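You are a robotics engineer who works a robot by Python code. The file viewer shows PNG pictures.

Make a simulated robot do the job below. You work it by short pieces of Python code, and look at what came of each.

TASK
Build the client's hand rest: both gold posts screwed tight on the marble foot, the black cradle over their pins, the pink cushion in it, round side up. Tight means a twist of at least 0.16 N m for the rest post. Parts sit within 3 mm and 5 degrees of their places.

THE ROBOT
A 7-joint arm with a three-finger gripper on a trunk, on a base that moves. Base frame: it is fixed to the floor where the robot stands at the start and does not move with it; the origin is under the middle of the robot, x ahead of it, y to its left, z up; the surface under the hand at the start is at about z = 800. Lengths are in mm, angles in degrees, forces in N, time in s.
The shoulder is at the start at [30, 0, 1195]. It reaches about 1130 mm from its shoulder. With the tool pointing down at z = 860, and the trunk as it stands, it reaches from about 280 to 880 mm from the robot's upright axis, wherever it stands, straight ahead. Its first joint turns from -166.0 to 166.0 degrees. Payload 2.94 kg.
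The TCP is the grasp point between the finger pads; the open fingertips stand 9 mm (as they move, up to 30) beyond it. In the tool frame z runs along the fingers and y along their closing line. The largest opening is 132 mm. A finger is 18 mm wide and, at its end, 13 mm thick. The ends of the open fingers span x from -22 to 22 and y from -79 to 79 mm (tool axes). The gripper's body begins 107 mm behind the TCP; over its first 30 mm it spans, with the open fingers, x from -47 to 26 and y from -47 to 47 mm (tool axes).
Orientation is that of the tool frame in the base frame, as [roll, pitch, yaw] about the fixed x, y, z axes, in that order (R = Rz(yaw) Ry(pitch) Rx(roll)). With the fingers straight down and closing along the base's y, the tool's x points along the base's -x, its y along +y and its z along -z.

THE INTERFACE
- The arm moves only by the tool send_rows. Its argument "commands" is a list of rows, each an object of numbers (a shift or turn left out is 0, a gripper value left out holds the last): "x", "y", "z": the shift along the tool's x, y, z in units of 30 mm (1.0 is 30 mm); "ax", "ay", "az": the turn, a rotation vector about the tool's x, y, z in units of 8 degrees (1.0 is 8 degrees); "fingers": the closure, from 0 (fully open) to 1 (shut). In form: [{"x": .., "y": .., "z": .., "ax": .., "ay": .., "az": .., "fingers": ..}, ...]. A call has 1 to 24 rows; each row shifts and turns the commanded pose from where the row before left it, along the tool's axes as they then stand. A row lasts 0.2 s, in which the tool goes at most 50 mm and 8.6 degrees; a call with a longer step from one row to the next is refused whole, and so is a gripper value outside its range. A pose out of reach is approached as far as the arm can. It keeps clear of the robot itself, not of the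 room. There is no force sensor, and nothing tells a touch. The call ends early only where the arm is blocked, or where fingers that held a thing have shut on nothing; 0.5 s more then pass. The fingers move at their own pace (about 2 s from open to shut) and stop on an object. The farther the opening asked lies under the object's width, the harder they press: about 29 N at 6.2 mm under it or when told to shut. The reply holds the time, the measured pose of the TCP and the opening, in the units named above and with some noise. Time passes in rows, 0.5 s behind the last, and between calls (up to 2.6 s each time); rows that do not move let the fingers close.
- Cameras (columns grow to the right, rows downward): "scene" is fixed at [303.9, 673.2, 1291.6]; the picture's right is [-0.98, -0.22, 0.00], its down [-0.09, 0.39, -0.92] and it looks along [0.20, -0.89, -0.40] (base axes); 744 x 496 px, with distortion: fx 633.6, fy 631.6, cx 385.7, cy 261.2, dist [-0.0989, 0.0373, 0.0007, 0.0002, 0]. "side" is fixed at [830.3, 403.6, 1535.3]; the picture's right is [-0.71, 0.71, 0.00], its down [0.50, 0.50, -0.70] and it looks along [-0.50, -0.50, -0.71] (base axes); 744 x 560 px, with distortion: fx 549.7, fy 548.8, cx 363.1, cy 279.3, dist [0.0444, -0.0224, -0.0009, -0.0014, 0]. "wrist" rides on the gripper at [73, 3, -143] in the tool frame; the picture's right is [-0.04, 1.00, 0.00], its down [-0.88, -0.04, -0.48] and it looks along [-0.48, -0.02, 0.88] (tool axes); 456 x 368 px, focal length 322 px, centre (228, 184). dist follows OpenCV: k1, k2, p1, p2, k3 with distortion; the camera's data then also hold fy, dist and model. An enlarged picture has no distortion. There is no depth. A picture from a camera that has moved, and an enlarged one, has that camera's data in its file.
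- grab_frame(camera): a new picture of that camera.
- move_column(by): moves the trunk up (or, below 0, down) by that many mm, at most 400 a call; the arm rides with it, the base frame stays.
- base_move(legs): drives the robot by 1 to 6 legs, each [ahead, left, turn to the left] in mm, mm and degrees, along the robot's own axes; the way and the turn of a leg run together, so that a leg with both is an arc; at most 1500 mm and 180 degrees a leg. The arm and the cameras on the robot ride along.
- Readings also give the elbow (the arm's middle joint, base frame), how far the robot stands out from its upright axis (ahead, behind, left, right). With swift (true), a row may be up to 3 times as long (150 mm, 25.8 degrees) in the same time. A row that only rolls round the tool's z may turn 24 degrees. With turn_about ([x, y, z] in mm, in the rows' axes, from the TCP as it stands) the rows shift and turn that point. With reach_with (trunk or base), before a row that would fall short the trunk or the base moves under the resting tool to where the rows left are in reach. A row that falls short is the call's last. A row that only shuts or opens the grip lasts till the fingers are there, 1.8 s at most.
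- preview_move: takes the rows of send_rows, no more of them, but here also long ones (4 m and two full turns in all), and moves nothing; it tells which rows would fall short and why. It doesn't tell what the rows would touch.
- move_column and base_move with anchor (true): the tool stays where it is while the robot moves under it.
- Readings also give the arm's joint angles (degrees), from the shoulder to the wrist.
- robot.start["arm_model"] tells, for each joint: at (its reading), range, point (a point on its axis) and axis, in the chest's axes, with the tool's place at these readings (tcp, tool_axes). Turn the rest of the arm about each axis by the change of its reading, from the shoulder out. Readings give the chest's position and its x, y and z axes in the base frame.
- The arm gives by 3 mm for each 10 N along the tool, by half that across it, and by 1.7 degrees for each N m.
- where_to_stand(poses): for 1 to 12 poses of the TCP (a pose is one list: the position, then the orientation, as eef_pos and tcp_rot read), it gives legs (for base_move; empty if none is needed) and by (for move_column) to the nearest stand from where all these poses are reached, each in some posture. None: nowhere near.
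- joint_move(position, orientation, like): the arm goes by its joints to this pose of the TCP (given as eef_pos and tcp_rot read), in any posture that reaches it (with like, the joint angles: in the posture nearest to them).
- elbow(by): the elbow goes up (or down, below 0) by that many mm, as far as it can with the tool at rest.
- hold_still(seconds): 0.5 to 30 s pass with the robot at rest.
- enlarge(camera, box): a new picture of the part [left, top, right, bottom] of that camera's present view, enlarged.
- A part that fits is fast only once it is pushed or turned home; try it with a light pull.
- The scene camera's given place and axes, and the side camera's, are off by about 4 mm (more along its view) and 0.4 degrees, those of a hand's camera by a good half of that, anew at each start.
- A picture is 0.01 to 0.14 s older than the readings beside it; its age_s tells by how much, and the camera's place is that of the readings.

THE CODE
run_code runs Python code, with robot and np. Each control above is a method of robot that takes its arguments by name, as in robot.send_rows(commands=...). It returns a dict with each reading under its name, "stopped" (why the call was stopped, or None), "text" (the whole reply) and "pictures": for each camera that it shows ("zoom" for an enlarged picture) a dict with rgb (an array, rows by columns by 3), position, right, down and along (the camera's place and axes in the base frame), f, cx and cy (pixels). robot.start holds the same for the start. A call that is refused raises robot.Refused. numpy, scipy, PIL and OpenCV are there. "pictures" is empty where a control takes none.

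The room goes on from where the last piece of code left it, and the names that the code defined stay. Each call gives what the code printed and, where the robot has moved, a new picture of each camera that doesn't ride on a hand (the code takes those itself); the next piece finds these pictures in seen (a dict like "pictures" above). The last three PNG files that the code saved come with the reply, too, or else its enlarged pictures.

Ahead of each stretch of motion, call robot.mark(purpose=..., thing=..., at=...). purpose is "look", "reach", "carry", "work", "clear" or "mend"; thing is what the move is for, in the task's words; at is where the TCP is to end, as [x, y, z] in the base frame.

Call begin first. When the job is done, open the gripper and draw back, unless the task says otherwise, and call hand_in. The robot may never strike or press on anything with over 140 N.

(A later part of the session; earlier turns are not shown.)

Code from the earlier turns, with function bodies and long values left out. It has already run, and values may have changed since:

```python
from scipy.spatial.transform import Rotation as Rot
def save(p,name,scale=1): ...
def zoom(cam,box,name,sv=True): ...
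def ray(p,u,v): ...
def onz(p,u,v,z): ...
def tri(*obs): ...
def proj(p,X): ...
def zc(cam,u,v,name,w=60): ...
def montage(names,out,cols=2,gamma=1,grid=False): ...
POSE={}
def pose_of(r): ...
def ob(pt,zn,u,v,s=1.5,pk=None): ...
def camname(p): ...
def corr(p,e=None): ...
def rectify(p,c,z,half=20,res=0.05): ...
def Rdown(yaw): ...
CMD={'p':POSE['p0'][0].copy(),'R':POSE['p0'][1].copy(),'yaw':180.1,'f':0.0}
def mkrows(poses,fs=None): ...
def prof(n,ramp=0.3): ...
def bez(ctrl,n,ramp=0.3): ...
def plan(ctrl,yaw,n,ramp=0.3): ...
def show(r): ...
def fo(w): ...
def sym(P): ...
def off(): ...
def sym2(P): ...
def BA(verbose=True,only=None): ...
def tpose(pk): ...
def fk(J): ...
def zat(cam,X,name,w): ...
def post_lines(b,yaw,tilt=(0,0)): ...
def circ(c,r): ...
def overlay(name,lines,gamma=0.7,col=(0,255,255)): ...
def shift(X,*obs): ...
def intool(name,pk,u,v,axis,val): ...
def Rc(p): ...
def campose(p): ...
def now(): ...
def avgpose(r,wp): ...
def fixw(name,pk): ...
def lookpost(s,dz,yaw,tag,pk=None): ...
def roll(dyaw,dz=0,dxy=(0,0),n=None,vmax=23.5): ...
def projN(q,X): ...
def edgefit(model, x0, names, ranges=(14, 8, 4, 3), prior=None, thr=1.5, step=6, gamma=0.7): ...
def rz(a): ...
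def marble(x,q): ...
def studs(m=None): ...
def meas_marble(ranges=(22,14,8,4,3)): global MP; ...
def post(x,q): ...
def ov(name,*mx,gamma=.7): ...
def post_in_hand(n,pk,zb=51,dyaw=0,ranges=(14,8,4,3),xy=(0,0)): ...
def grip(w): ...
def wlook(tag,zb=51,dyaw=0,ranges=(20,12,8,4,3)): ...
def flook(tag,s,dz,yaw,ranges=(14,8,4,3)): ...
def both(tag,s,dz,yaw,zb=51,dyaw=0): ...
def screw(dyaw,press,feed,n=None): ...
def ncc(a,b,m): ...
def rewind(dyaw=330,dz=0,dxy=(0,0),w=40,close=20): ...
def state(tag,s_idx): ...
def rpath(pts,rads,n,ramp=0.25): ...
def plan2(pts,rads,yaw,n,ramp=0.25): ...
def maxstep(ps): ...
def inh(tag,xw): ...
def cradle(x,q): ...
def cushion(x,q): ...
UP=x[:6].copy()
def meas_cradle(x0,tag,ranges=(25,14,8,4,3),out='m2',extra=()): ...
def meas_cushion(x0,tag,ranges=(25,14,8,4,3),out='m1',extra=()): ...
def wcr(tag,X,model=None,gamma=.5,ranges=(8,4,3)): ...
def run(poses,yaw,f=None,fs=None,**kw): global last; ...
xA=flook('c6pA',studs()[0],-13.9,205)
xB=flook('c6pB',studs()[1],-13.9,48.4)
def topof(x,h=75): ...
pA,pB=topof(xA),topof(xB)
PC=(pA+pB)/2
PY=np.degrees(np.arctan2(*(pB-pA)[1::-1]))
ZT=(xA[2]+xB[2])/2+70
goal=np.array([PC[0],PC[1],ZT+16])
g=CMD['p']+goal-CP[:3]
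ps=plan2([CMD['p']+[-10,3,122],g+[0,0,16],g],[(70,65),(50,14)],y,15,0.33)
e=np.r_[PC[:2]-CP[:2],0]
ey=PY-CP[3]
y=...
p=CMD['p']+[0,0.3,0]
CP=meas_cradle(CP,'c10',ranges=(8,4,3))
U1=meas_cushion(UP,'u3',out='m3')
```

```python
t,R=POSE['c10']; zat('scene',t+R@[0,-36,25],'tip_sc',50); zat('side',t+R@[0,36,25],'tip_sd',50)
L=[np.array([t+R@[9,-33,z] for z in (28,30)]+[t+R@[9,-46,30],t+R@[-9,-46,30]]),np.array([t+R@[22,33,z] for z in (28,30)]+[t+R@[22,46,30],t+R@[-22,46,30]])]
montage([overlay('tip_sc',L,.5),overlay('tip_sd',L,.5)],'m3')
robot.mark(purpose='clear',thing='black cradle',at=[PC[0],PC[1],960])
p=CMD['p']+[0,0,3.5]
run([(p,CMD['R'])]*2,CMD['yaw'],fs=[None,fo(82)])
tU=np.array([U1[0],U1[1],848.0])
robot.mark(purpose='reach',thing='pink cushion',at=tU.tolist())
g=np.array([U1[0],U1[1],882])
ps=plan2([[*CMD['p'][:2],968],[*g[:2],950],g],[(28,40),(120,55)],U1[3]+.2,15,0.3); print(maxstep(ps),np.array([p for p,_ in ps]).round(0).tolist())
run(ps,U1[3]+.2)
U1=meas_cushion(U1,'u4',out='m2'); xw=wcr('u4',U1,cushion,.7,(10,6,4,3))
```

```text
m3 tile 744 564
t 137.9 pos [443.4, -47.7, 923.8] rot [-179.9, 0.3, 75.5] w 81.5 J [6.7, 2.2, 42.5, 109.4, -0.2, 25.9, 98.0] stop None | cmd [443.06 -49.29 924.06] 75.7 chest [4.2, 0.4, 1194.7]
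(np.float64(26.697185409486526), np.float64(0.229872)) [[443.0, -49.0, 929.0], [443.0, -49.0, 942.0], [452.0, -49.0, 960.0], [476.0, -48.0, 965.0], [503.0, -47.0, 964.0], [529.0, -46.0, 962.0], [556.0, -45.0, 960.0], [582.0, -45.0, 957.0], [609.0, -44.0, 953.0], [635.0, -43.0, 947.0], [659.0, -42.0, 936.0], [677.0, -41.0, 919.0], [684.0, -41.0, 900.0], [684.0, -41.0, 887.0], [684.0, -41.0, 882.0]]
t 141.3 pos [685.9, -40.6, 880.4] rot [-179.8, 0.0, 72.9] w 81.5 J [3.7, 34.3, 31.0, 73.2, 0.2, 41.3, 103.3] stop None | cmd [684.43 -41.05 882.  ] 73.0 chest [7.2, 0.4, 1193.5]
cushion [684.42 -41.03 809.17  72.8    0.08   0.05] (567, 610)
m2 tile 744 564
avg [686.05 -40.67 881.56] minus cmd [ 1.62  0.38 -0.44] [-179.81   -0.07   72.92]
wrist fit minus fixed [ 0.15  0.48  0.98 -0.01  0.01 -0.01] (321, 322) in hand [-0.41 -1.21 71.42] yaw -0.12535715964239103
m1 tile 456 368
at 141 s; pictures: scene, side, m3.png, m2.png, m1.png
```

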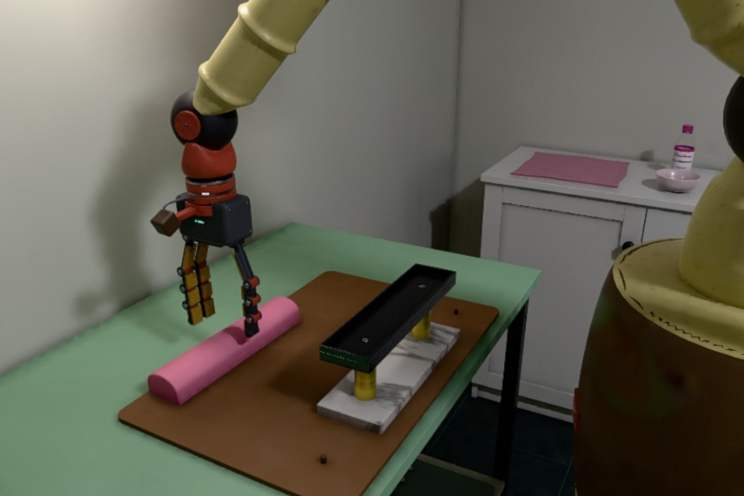

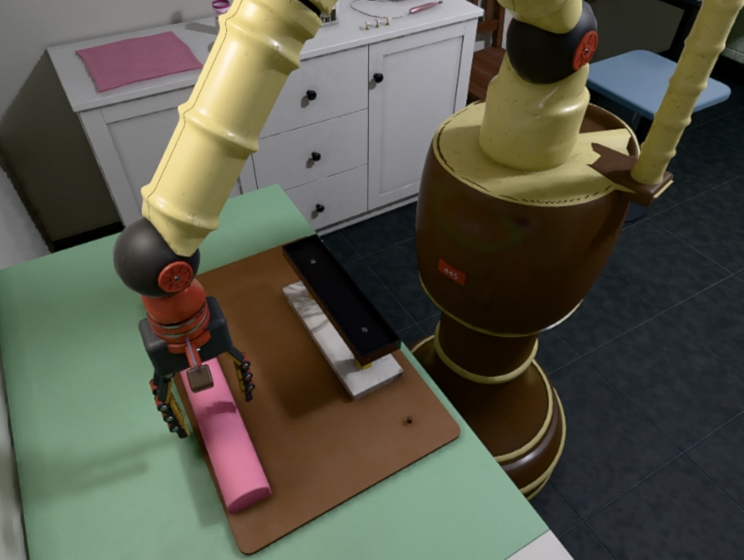

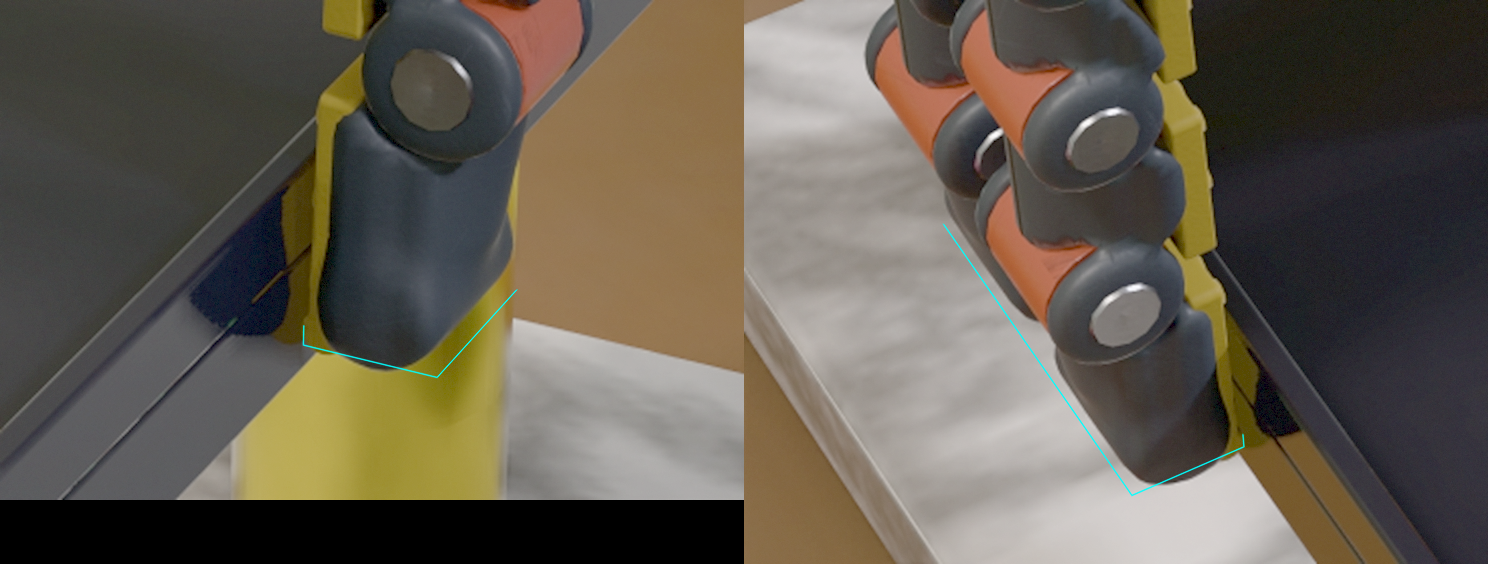

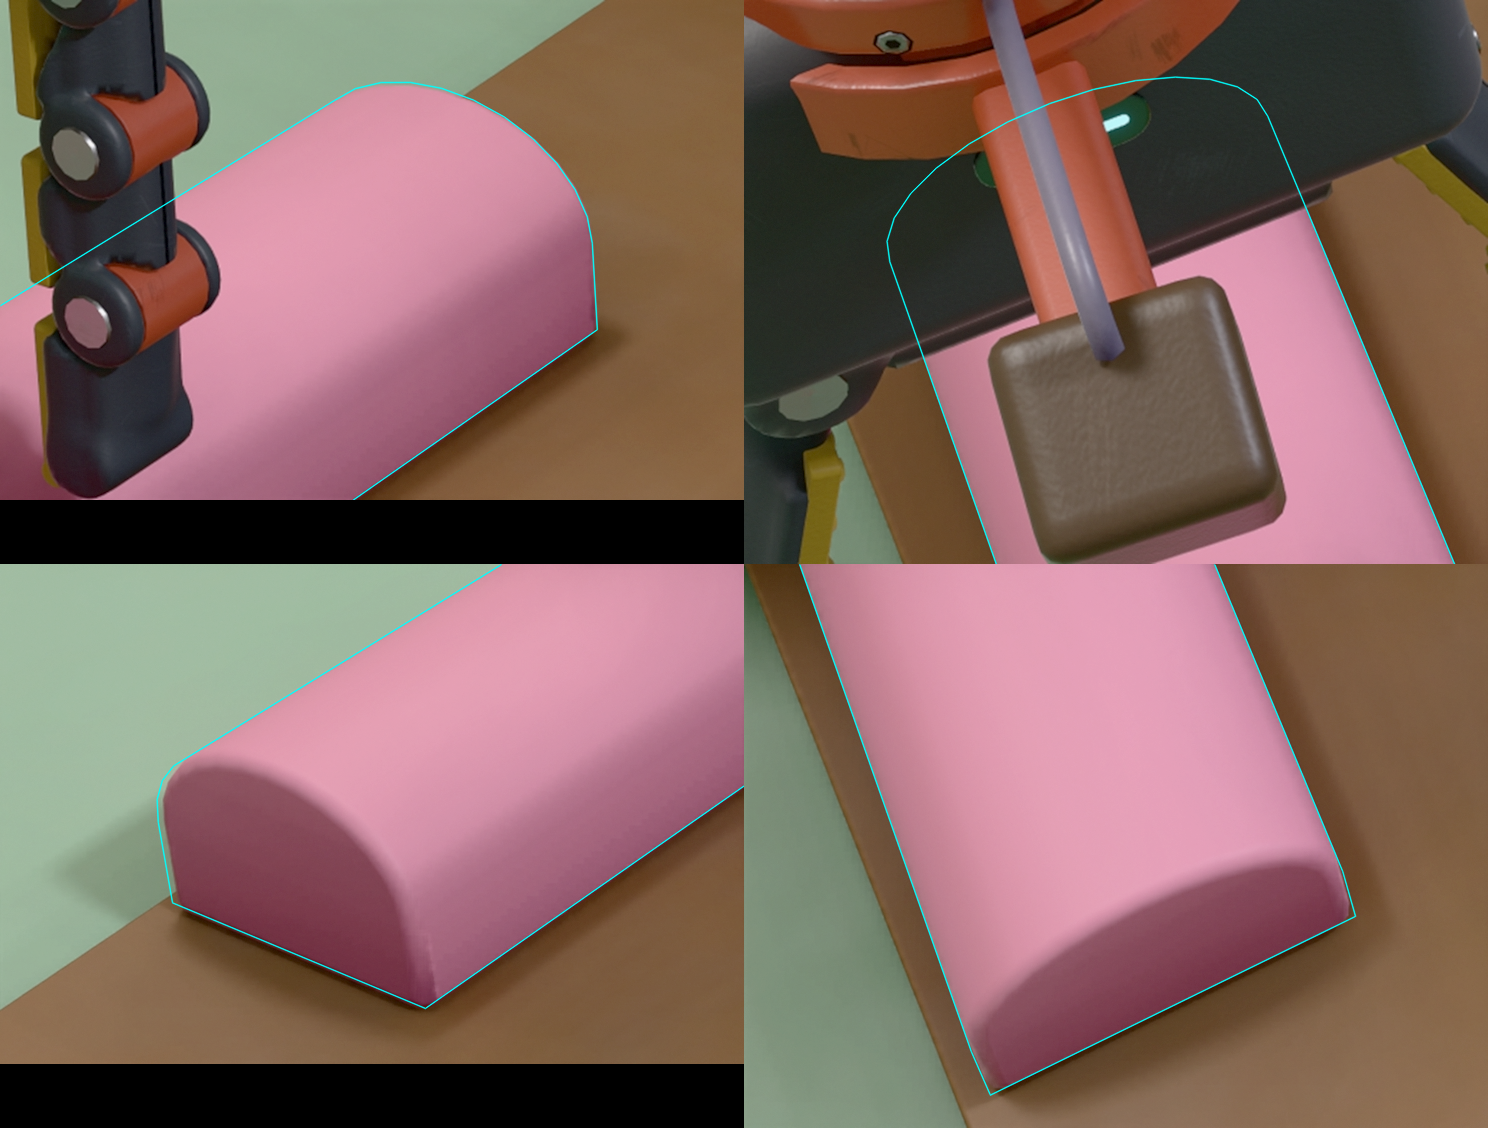

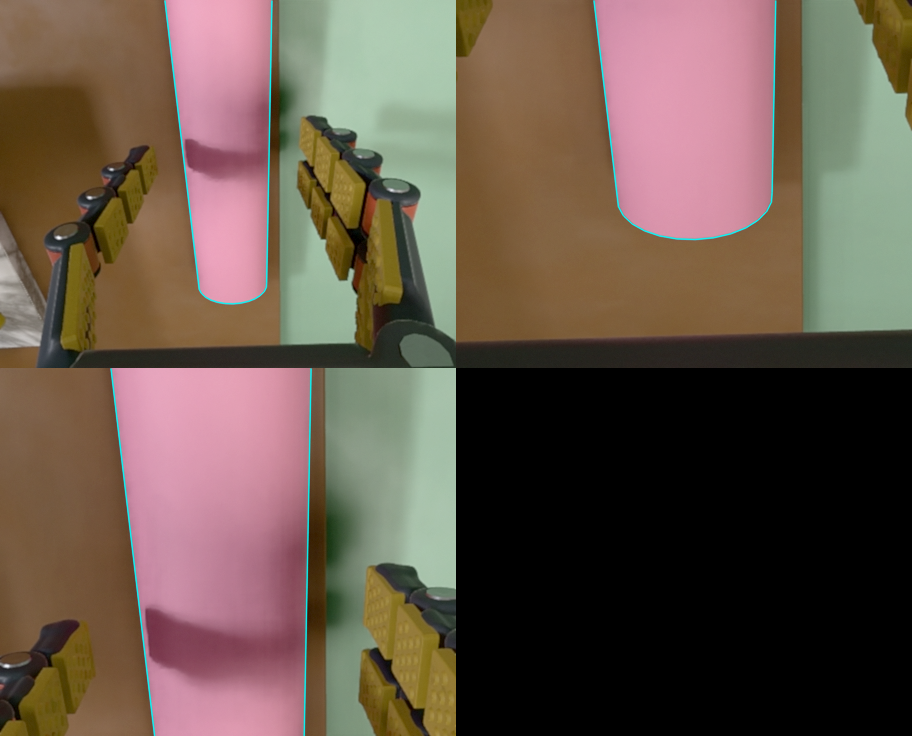

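```python
CP=meas_cradle(CP,'c11',ranges=(10,6,4,3),out='m3')
g=np.array([CMD['p'][0]-1.3,CMD['p'][1]-.1,849.4])
ps=plan([g+[0,0,15],g],CMD['yaw']-.1,6,0.4); ps+=[ps[-1]]*2
run(ps,CMD['yaw']-.1,fs=[fo(70)]*7+[fo(52)])
U2=meas_cushion(U1,'u5',ranges=(14,8,4,3),out='m2'); xw=wcr('u5',U2,cushion,.7,(10,6,4,3))
t,R=POSE['u5']; zat('scene',t+R@[0,-32,28],'tip_sc',50); zat('side',t+R@[0,32,28],'tip_sd',50)
L=[np.array([t+R@[9,-29,z] for z in (28,31)]+[t+R@[9,-42,31],t+R@[-9,-42,31]]),np.array([t+R@[22,29,z] for z in (28,31)]+[t+R@[22,42,31],t+R@[-22,42,31]])]
montage([overlay('tip_sc',L,.5),overlay('tip_sd',L,.5)],'m1')
```

```text
cradle [443.51 -48.48 893.28  75.27  -0.06  -0.21] (730, 893)
m3 tile 744 564
t 143.8 pos [685.0, -41.6, 849.4] rot [-179.8, 0.1, 72.9] w 57.3 J [3.7, 36.9, 31.9, 72.0, 0.1, 39.1, 103.3] stop None | cmd [683.13 -41.15 849.4 ] 72.9 chest [6.8, 0.6, 1193.6]
cushion [684.32 -41.21 809.21  72.83   0.09   0.08] (504, 580)
m2 tile 744 564
avg [685.11 -41.74 849.71] minus cmd [ 1.99 -0.59  0.31] [-179.81    0.05   72.89]
wrist fit minus fixed [ 0.73 -0.04  0.45 -0.05 -0.   -0.  ] (338, 342) in hand [ 0.49 -0.08 40.05] yaw -0.11516298619656595
m1 tile 456 368
m1 tile 744 564
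at 144 s; pictures: scene, side, m3.png, m2.png, m1.png
```

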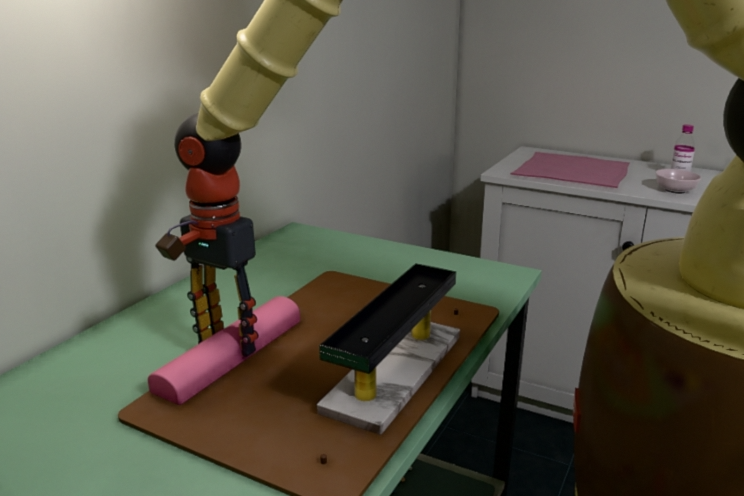

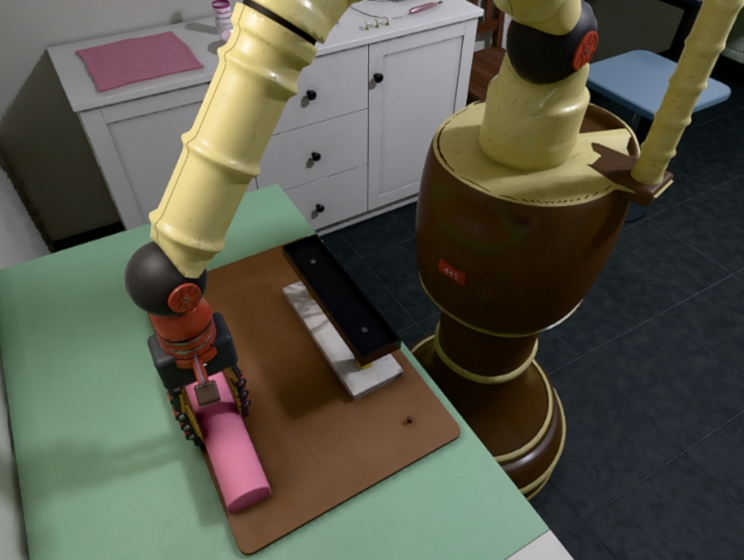

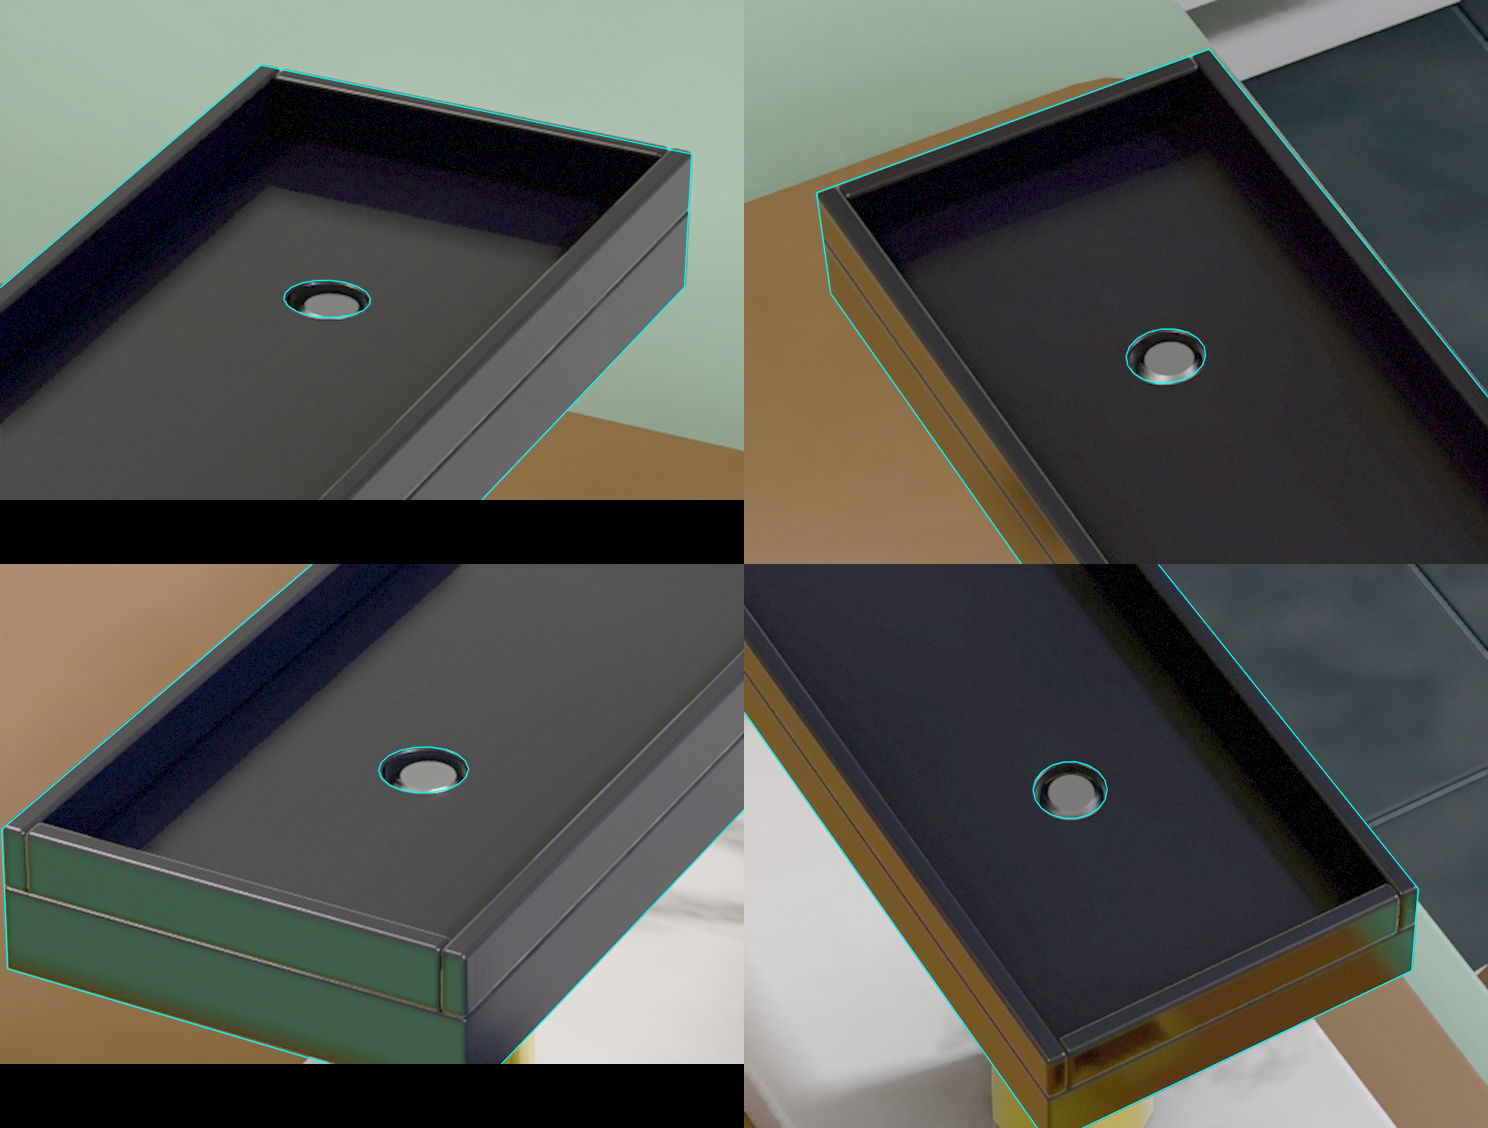

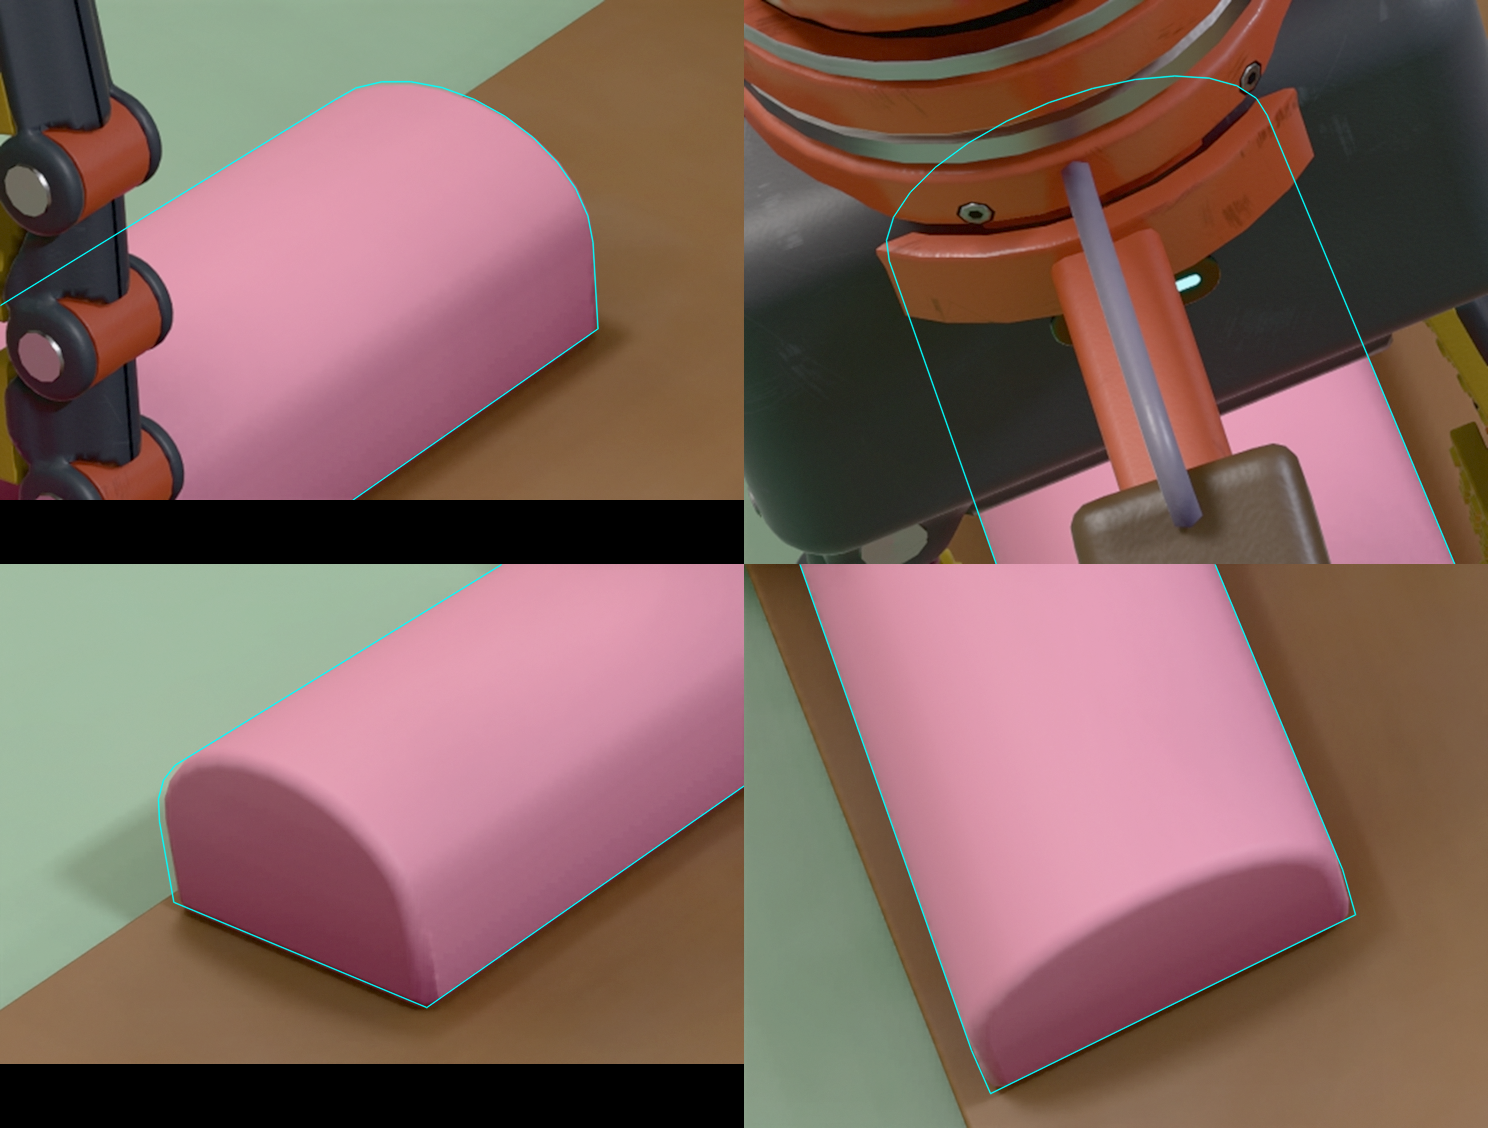

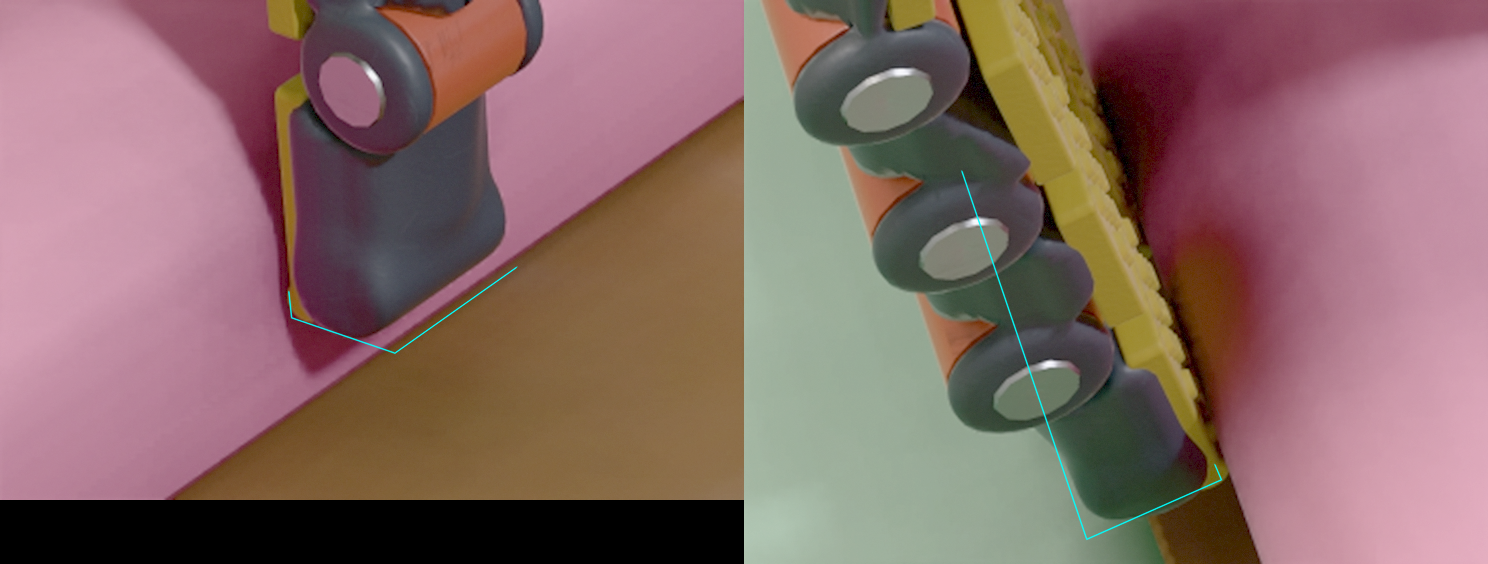

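```python
ZS=CP[2]+12+1.9; goal=np.array([CP[0],CP[1],ZS+13.5]); g=CMD['p']+goal-U2[:3]+[1.9,0,0]; y=CMD['yaw']+CP[3]-U2[3]+.3
robot.mark(purpose='carry',thing='pink cushion',at=(g-[0,0,13.5]).tolist())
ps=plan2([CMD['p']+[-25,0,135],g+[0,0,18],g],[(105,110),(60,15)],y,18,0.3); print(maxstep(ps),np.array([p for p,_ in ps]).round(0).tolist())
run(ps,y)
CP2=meas_cradle(CP,'c12',ranges=(6,4,3),out='m3')
U3=meas_cushion([*goal,CP[3],0,0],'u6',ranges=(20,14,8,4,3),out='m2',extra=[(cradle,CP)]); xw=wcr('u6',U3,cushion,.7,(10,6,4,3)); print(U3[:3]-goal,U3[3]-CP[3])
```

```text
(np.float64(23.168978089909363), np.float64(0.194488)) [[683.0, -41.0, 853.0], [681.0, -41.0, 862.0], [678.0, -41.0, 877.0], [674.0, -41.0, 897.0], [666.0, -41.0, 918.0], [655.0, -42.0, 938.0], [639.0, -42.0, 955.0], [620.0, -43.0, 968.0], [598.0, -43.0, 976.0], [576.0, -44.0, 980.0], [552.0, -45.0, 982.0], [529.0, -46.0, 981.0], [506.0, -46.0, 980.0], [484.0, -47.0, 979.0], [464.0, -48.0, 977.0], [450.0, -48.0, 972.0], [444.0, -48.0, 964.0], [444.0, -48.0, 961.0]]
t 147.8 pos [444.4, -47.9, 959.7] rot [-179.8, -0.1, 75.4] w 57.3 J [6.7, -1.3, 40.3, 110.5, 0.3, 30.5, 97.6] stop None | cmd [444.22 -48.42 960.87] 75.64 chest [4.8, -0.3, 1193.0]
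cradle [443.52 -48.56 893.33  75.27  -0.07  -0.28] (435, 532)
m3 tile 744 564
cushion [443.14 -47.44 920.54  75.32   0.15   0.02] (528, 600)
m2 tile 744 564
avg [443.4  -47.47 960.68] minus cmd [-0.82  0.95 -0.2 ] [-179.7    -0.04   75.43]
wrist fit minus fixed [ 0.24  0.92  0.14  0.01 -0.05  0.01] (323, 335) in hand [ 0.88 -0.04 39.99] yaw -0.10394384013599733
m1 tile 456 368
[-0.37  1.04 -0.14] 0.05095696274186423
at 148 s; pictures: scene, side, m3.png, m2.png, m1.png
```

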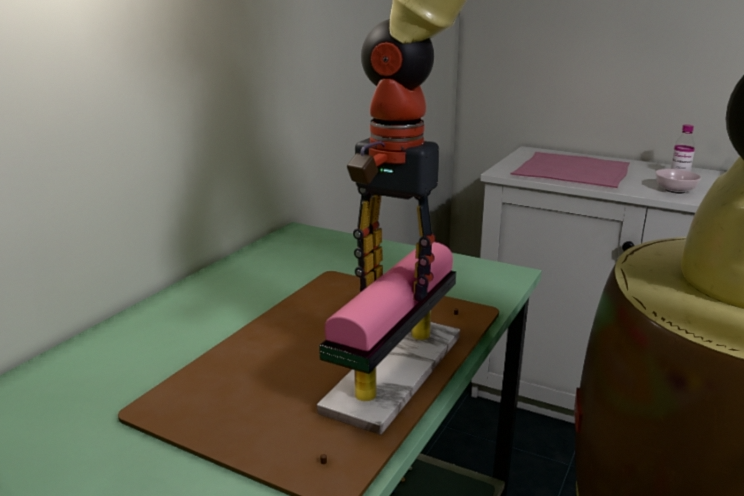

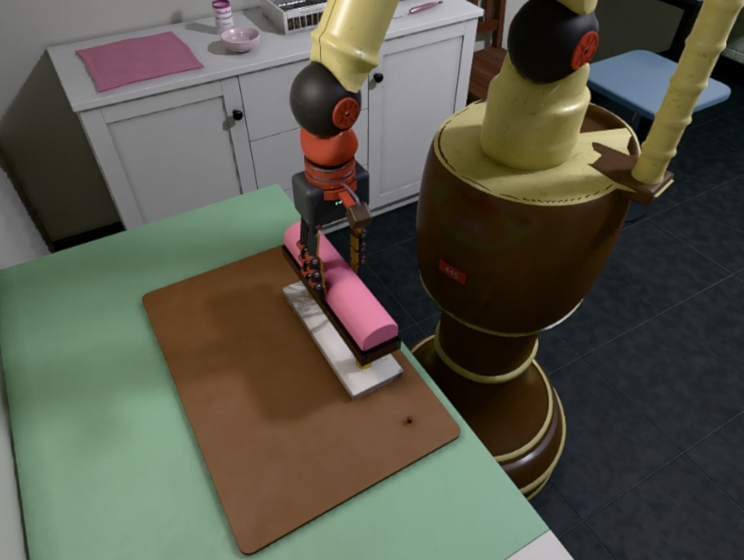

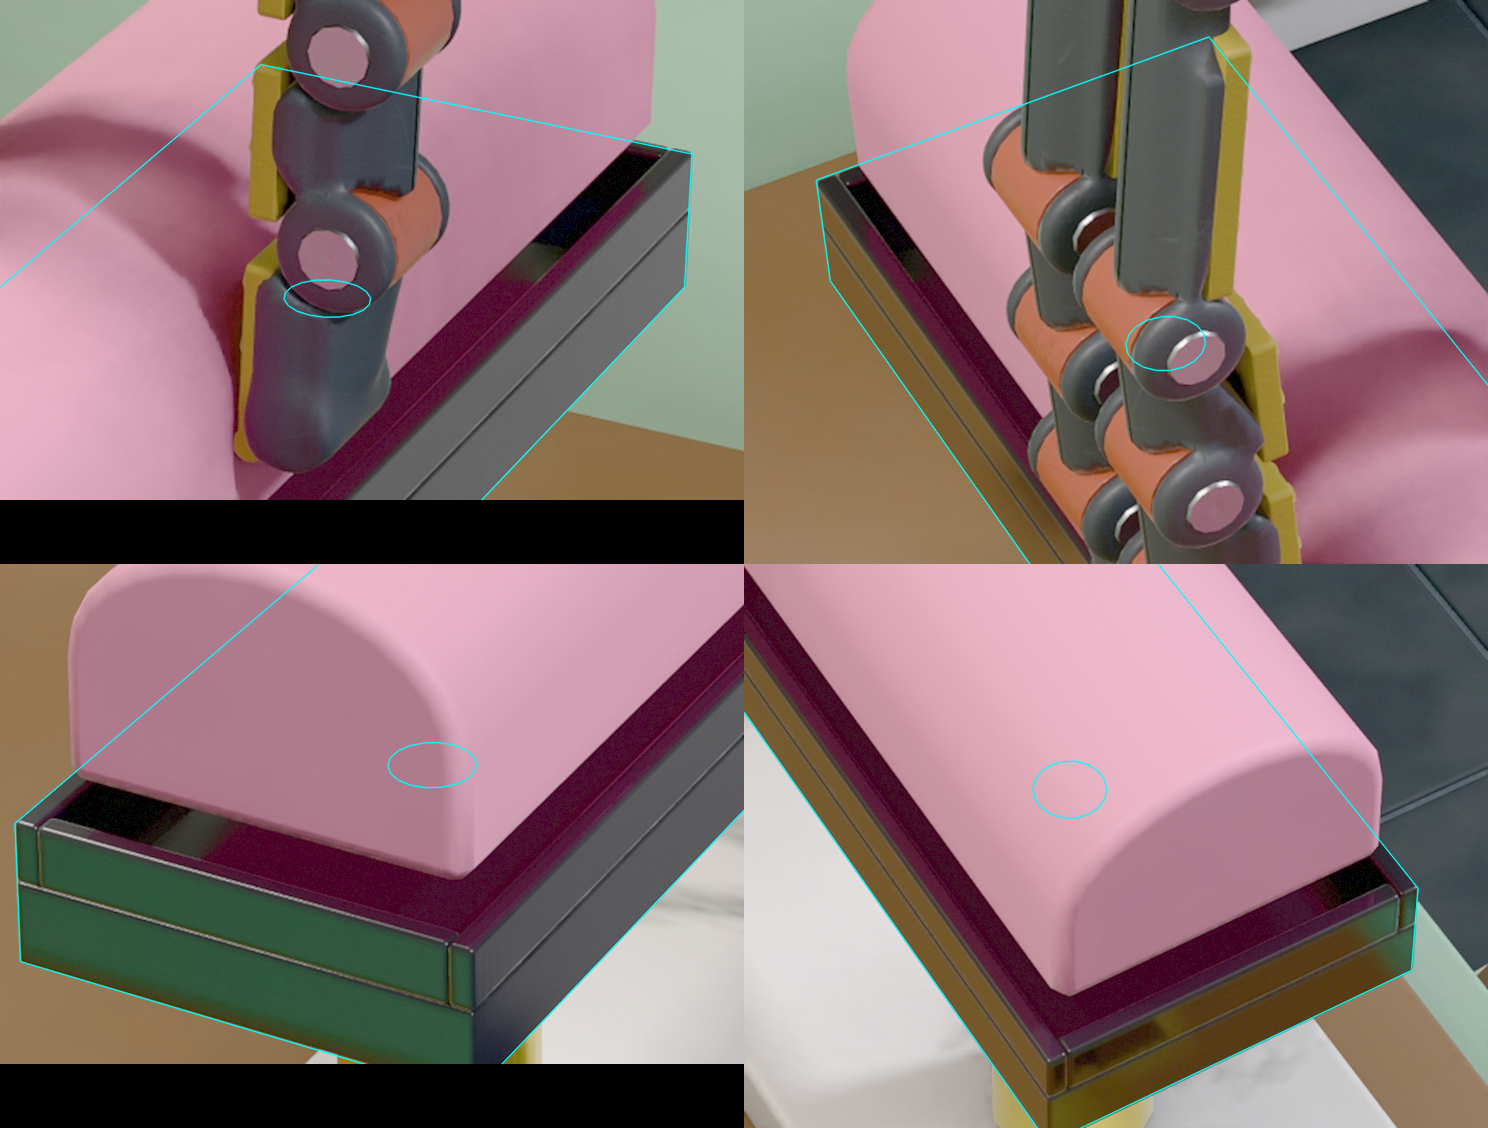

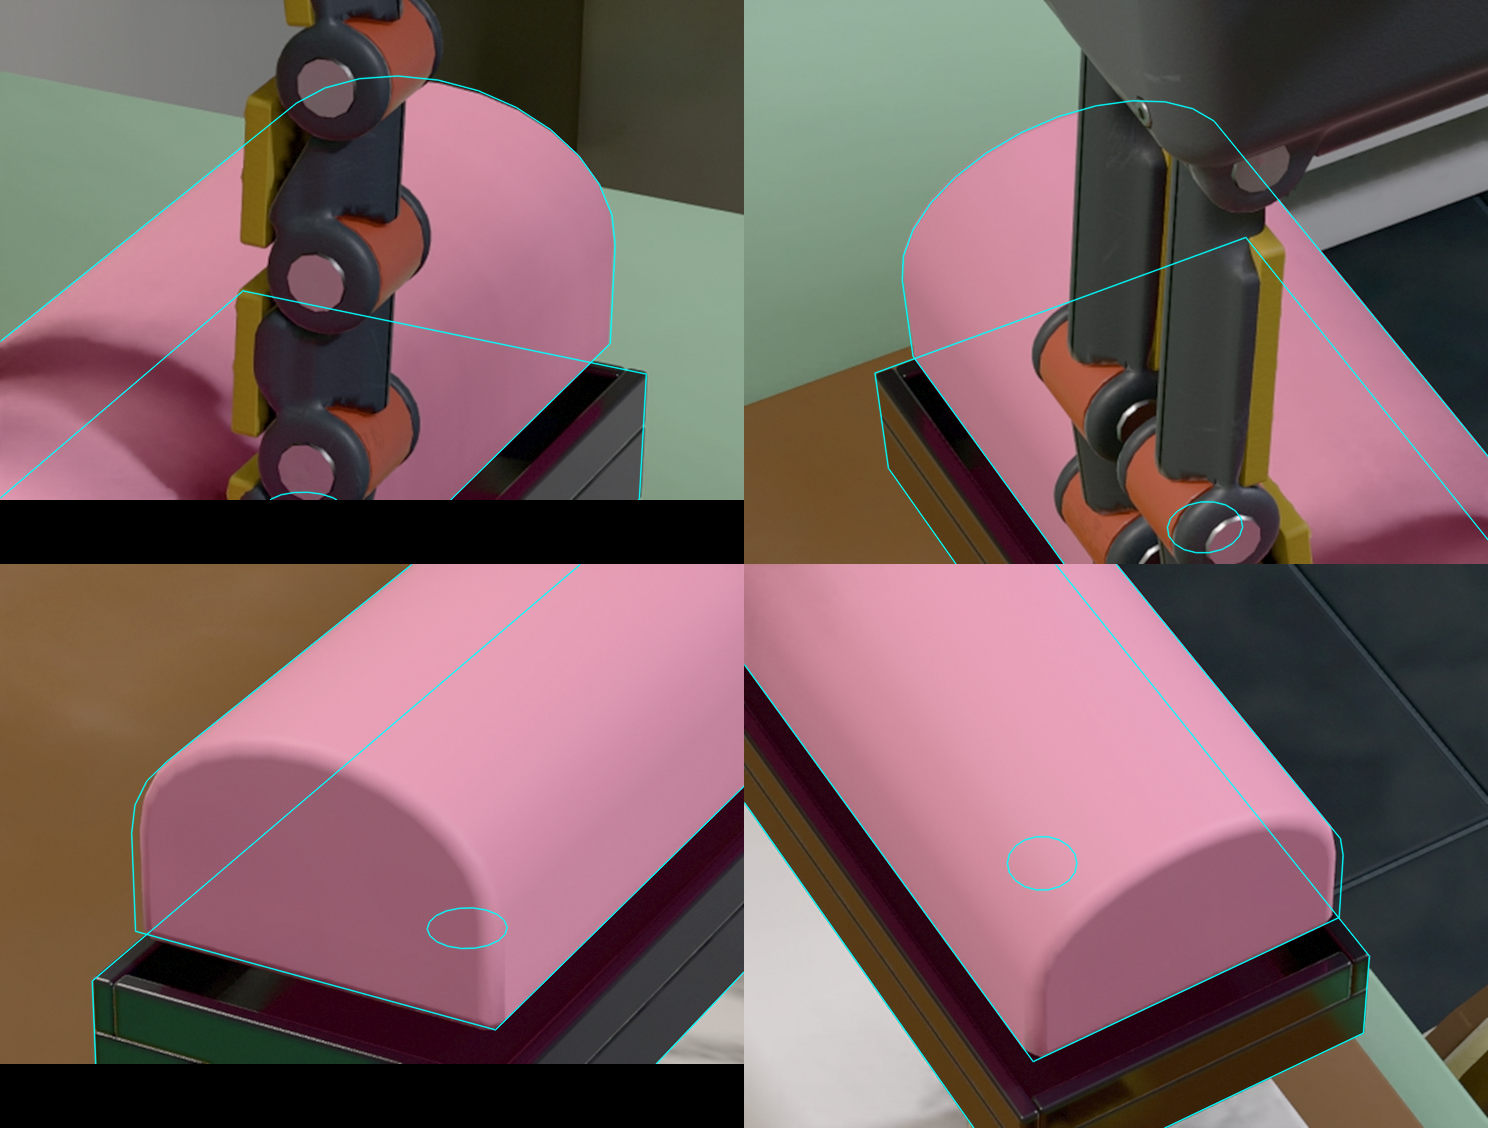

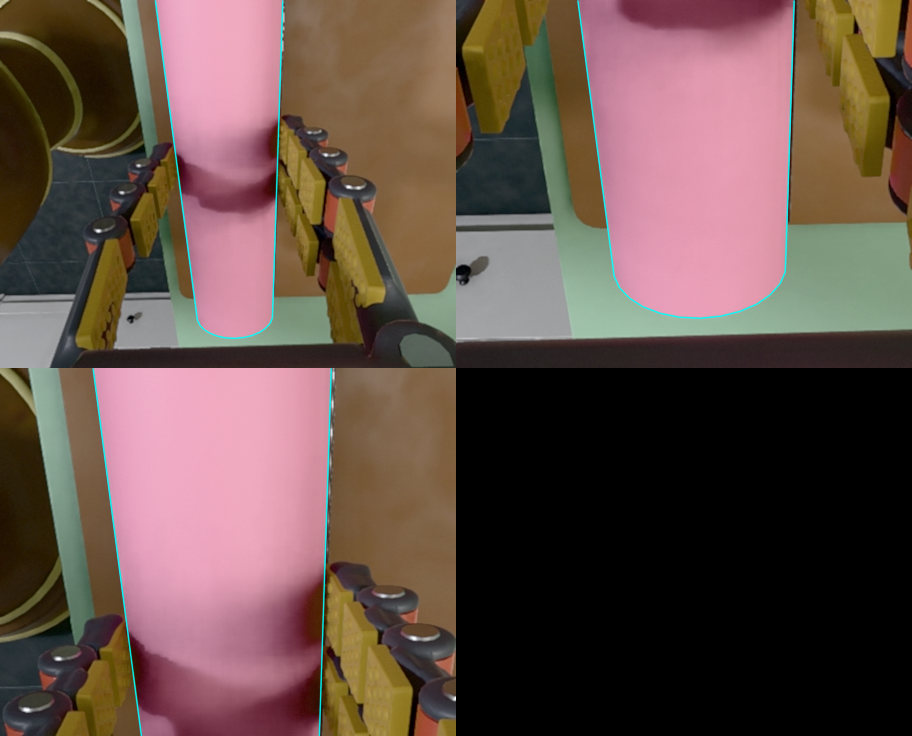

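```python
p=CMD['p']+[0.1,-1.2,0]; y=CMD['yaw']-.03; D=U3[2]-ZS+2.5
run([(p+[0,0,-D*k],Rdown(y)) for k in (.05,.16,.32,.52,.72,.9,1)],y)
CP2=meas_cradle(CP,'c13',ranges=(8,4,3),out='m3')
U4=meas_cushion([CP[0],CP[1],ZS,CP[3],0,0],'u7',ranges=(12,8,4,3),out='m2',extra=[(cradle,CP2)]); xw=wcr('u7',U4,cushion,.7,(10,6,4,3)); print(U4[:3]-[CP2[0],CP2[1],ZS],U4[3]-CP2[3])
```

```text
t 149.4 pos [444.8, -48.2, 951.4] rot [-179.8, 0.2, 75.5] w 57.3 J [6.8, 0.0, 40.9, 109.7, -0.3, 29.6, 98.1] stop None | cmd [444.32 -49.62 945.01] 75.61 chest [0.9, 1.1, 1194.3]
cradle [443.61 -48.61 893.31  75.25  -0.08  -0.3 ] (428, 519)
m3 tile 744 564
cushion [443.27 -47.08 908.44  74.89  -0.3    0.67] (281, 310)
m2 tile 744 564
avg [443.96 -47.91 952.24] minus cmd [-0.36  1.71  7.22] [-179.74    0.2    75.49]
wrist fit minus fixed [ 0.5  -0.3   4.26  0.53 -1.39 -0.01] (326, 338) in hand [ 0.61 -0.13 39.54] yaw -0.07234097402609052
m1 tile 456 368
[-0.34  1.54  1.25] -0.361153606023052
at 149 s; pictures: scene, side, m3.png, m2.png, m1.png
```

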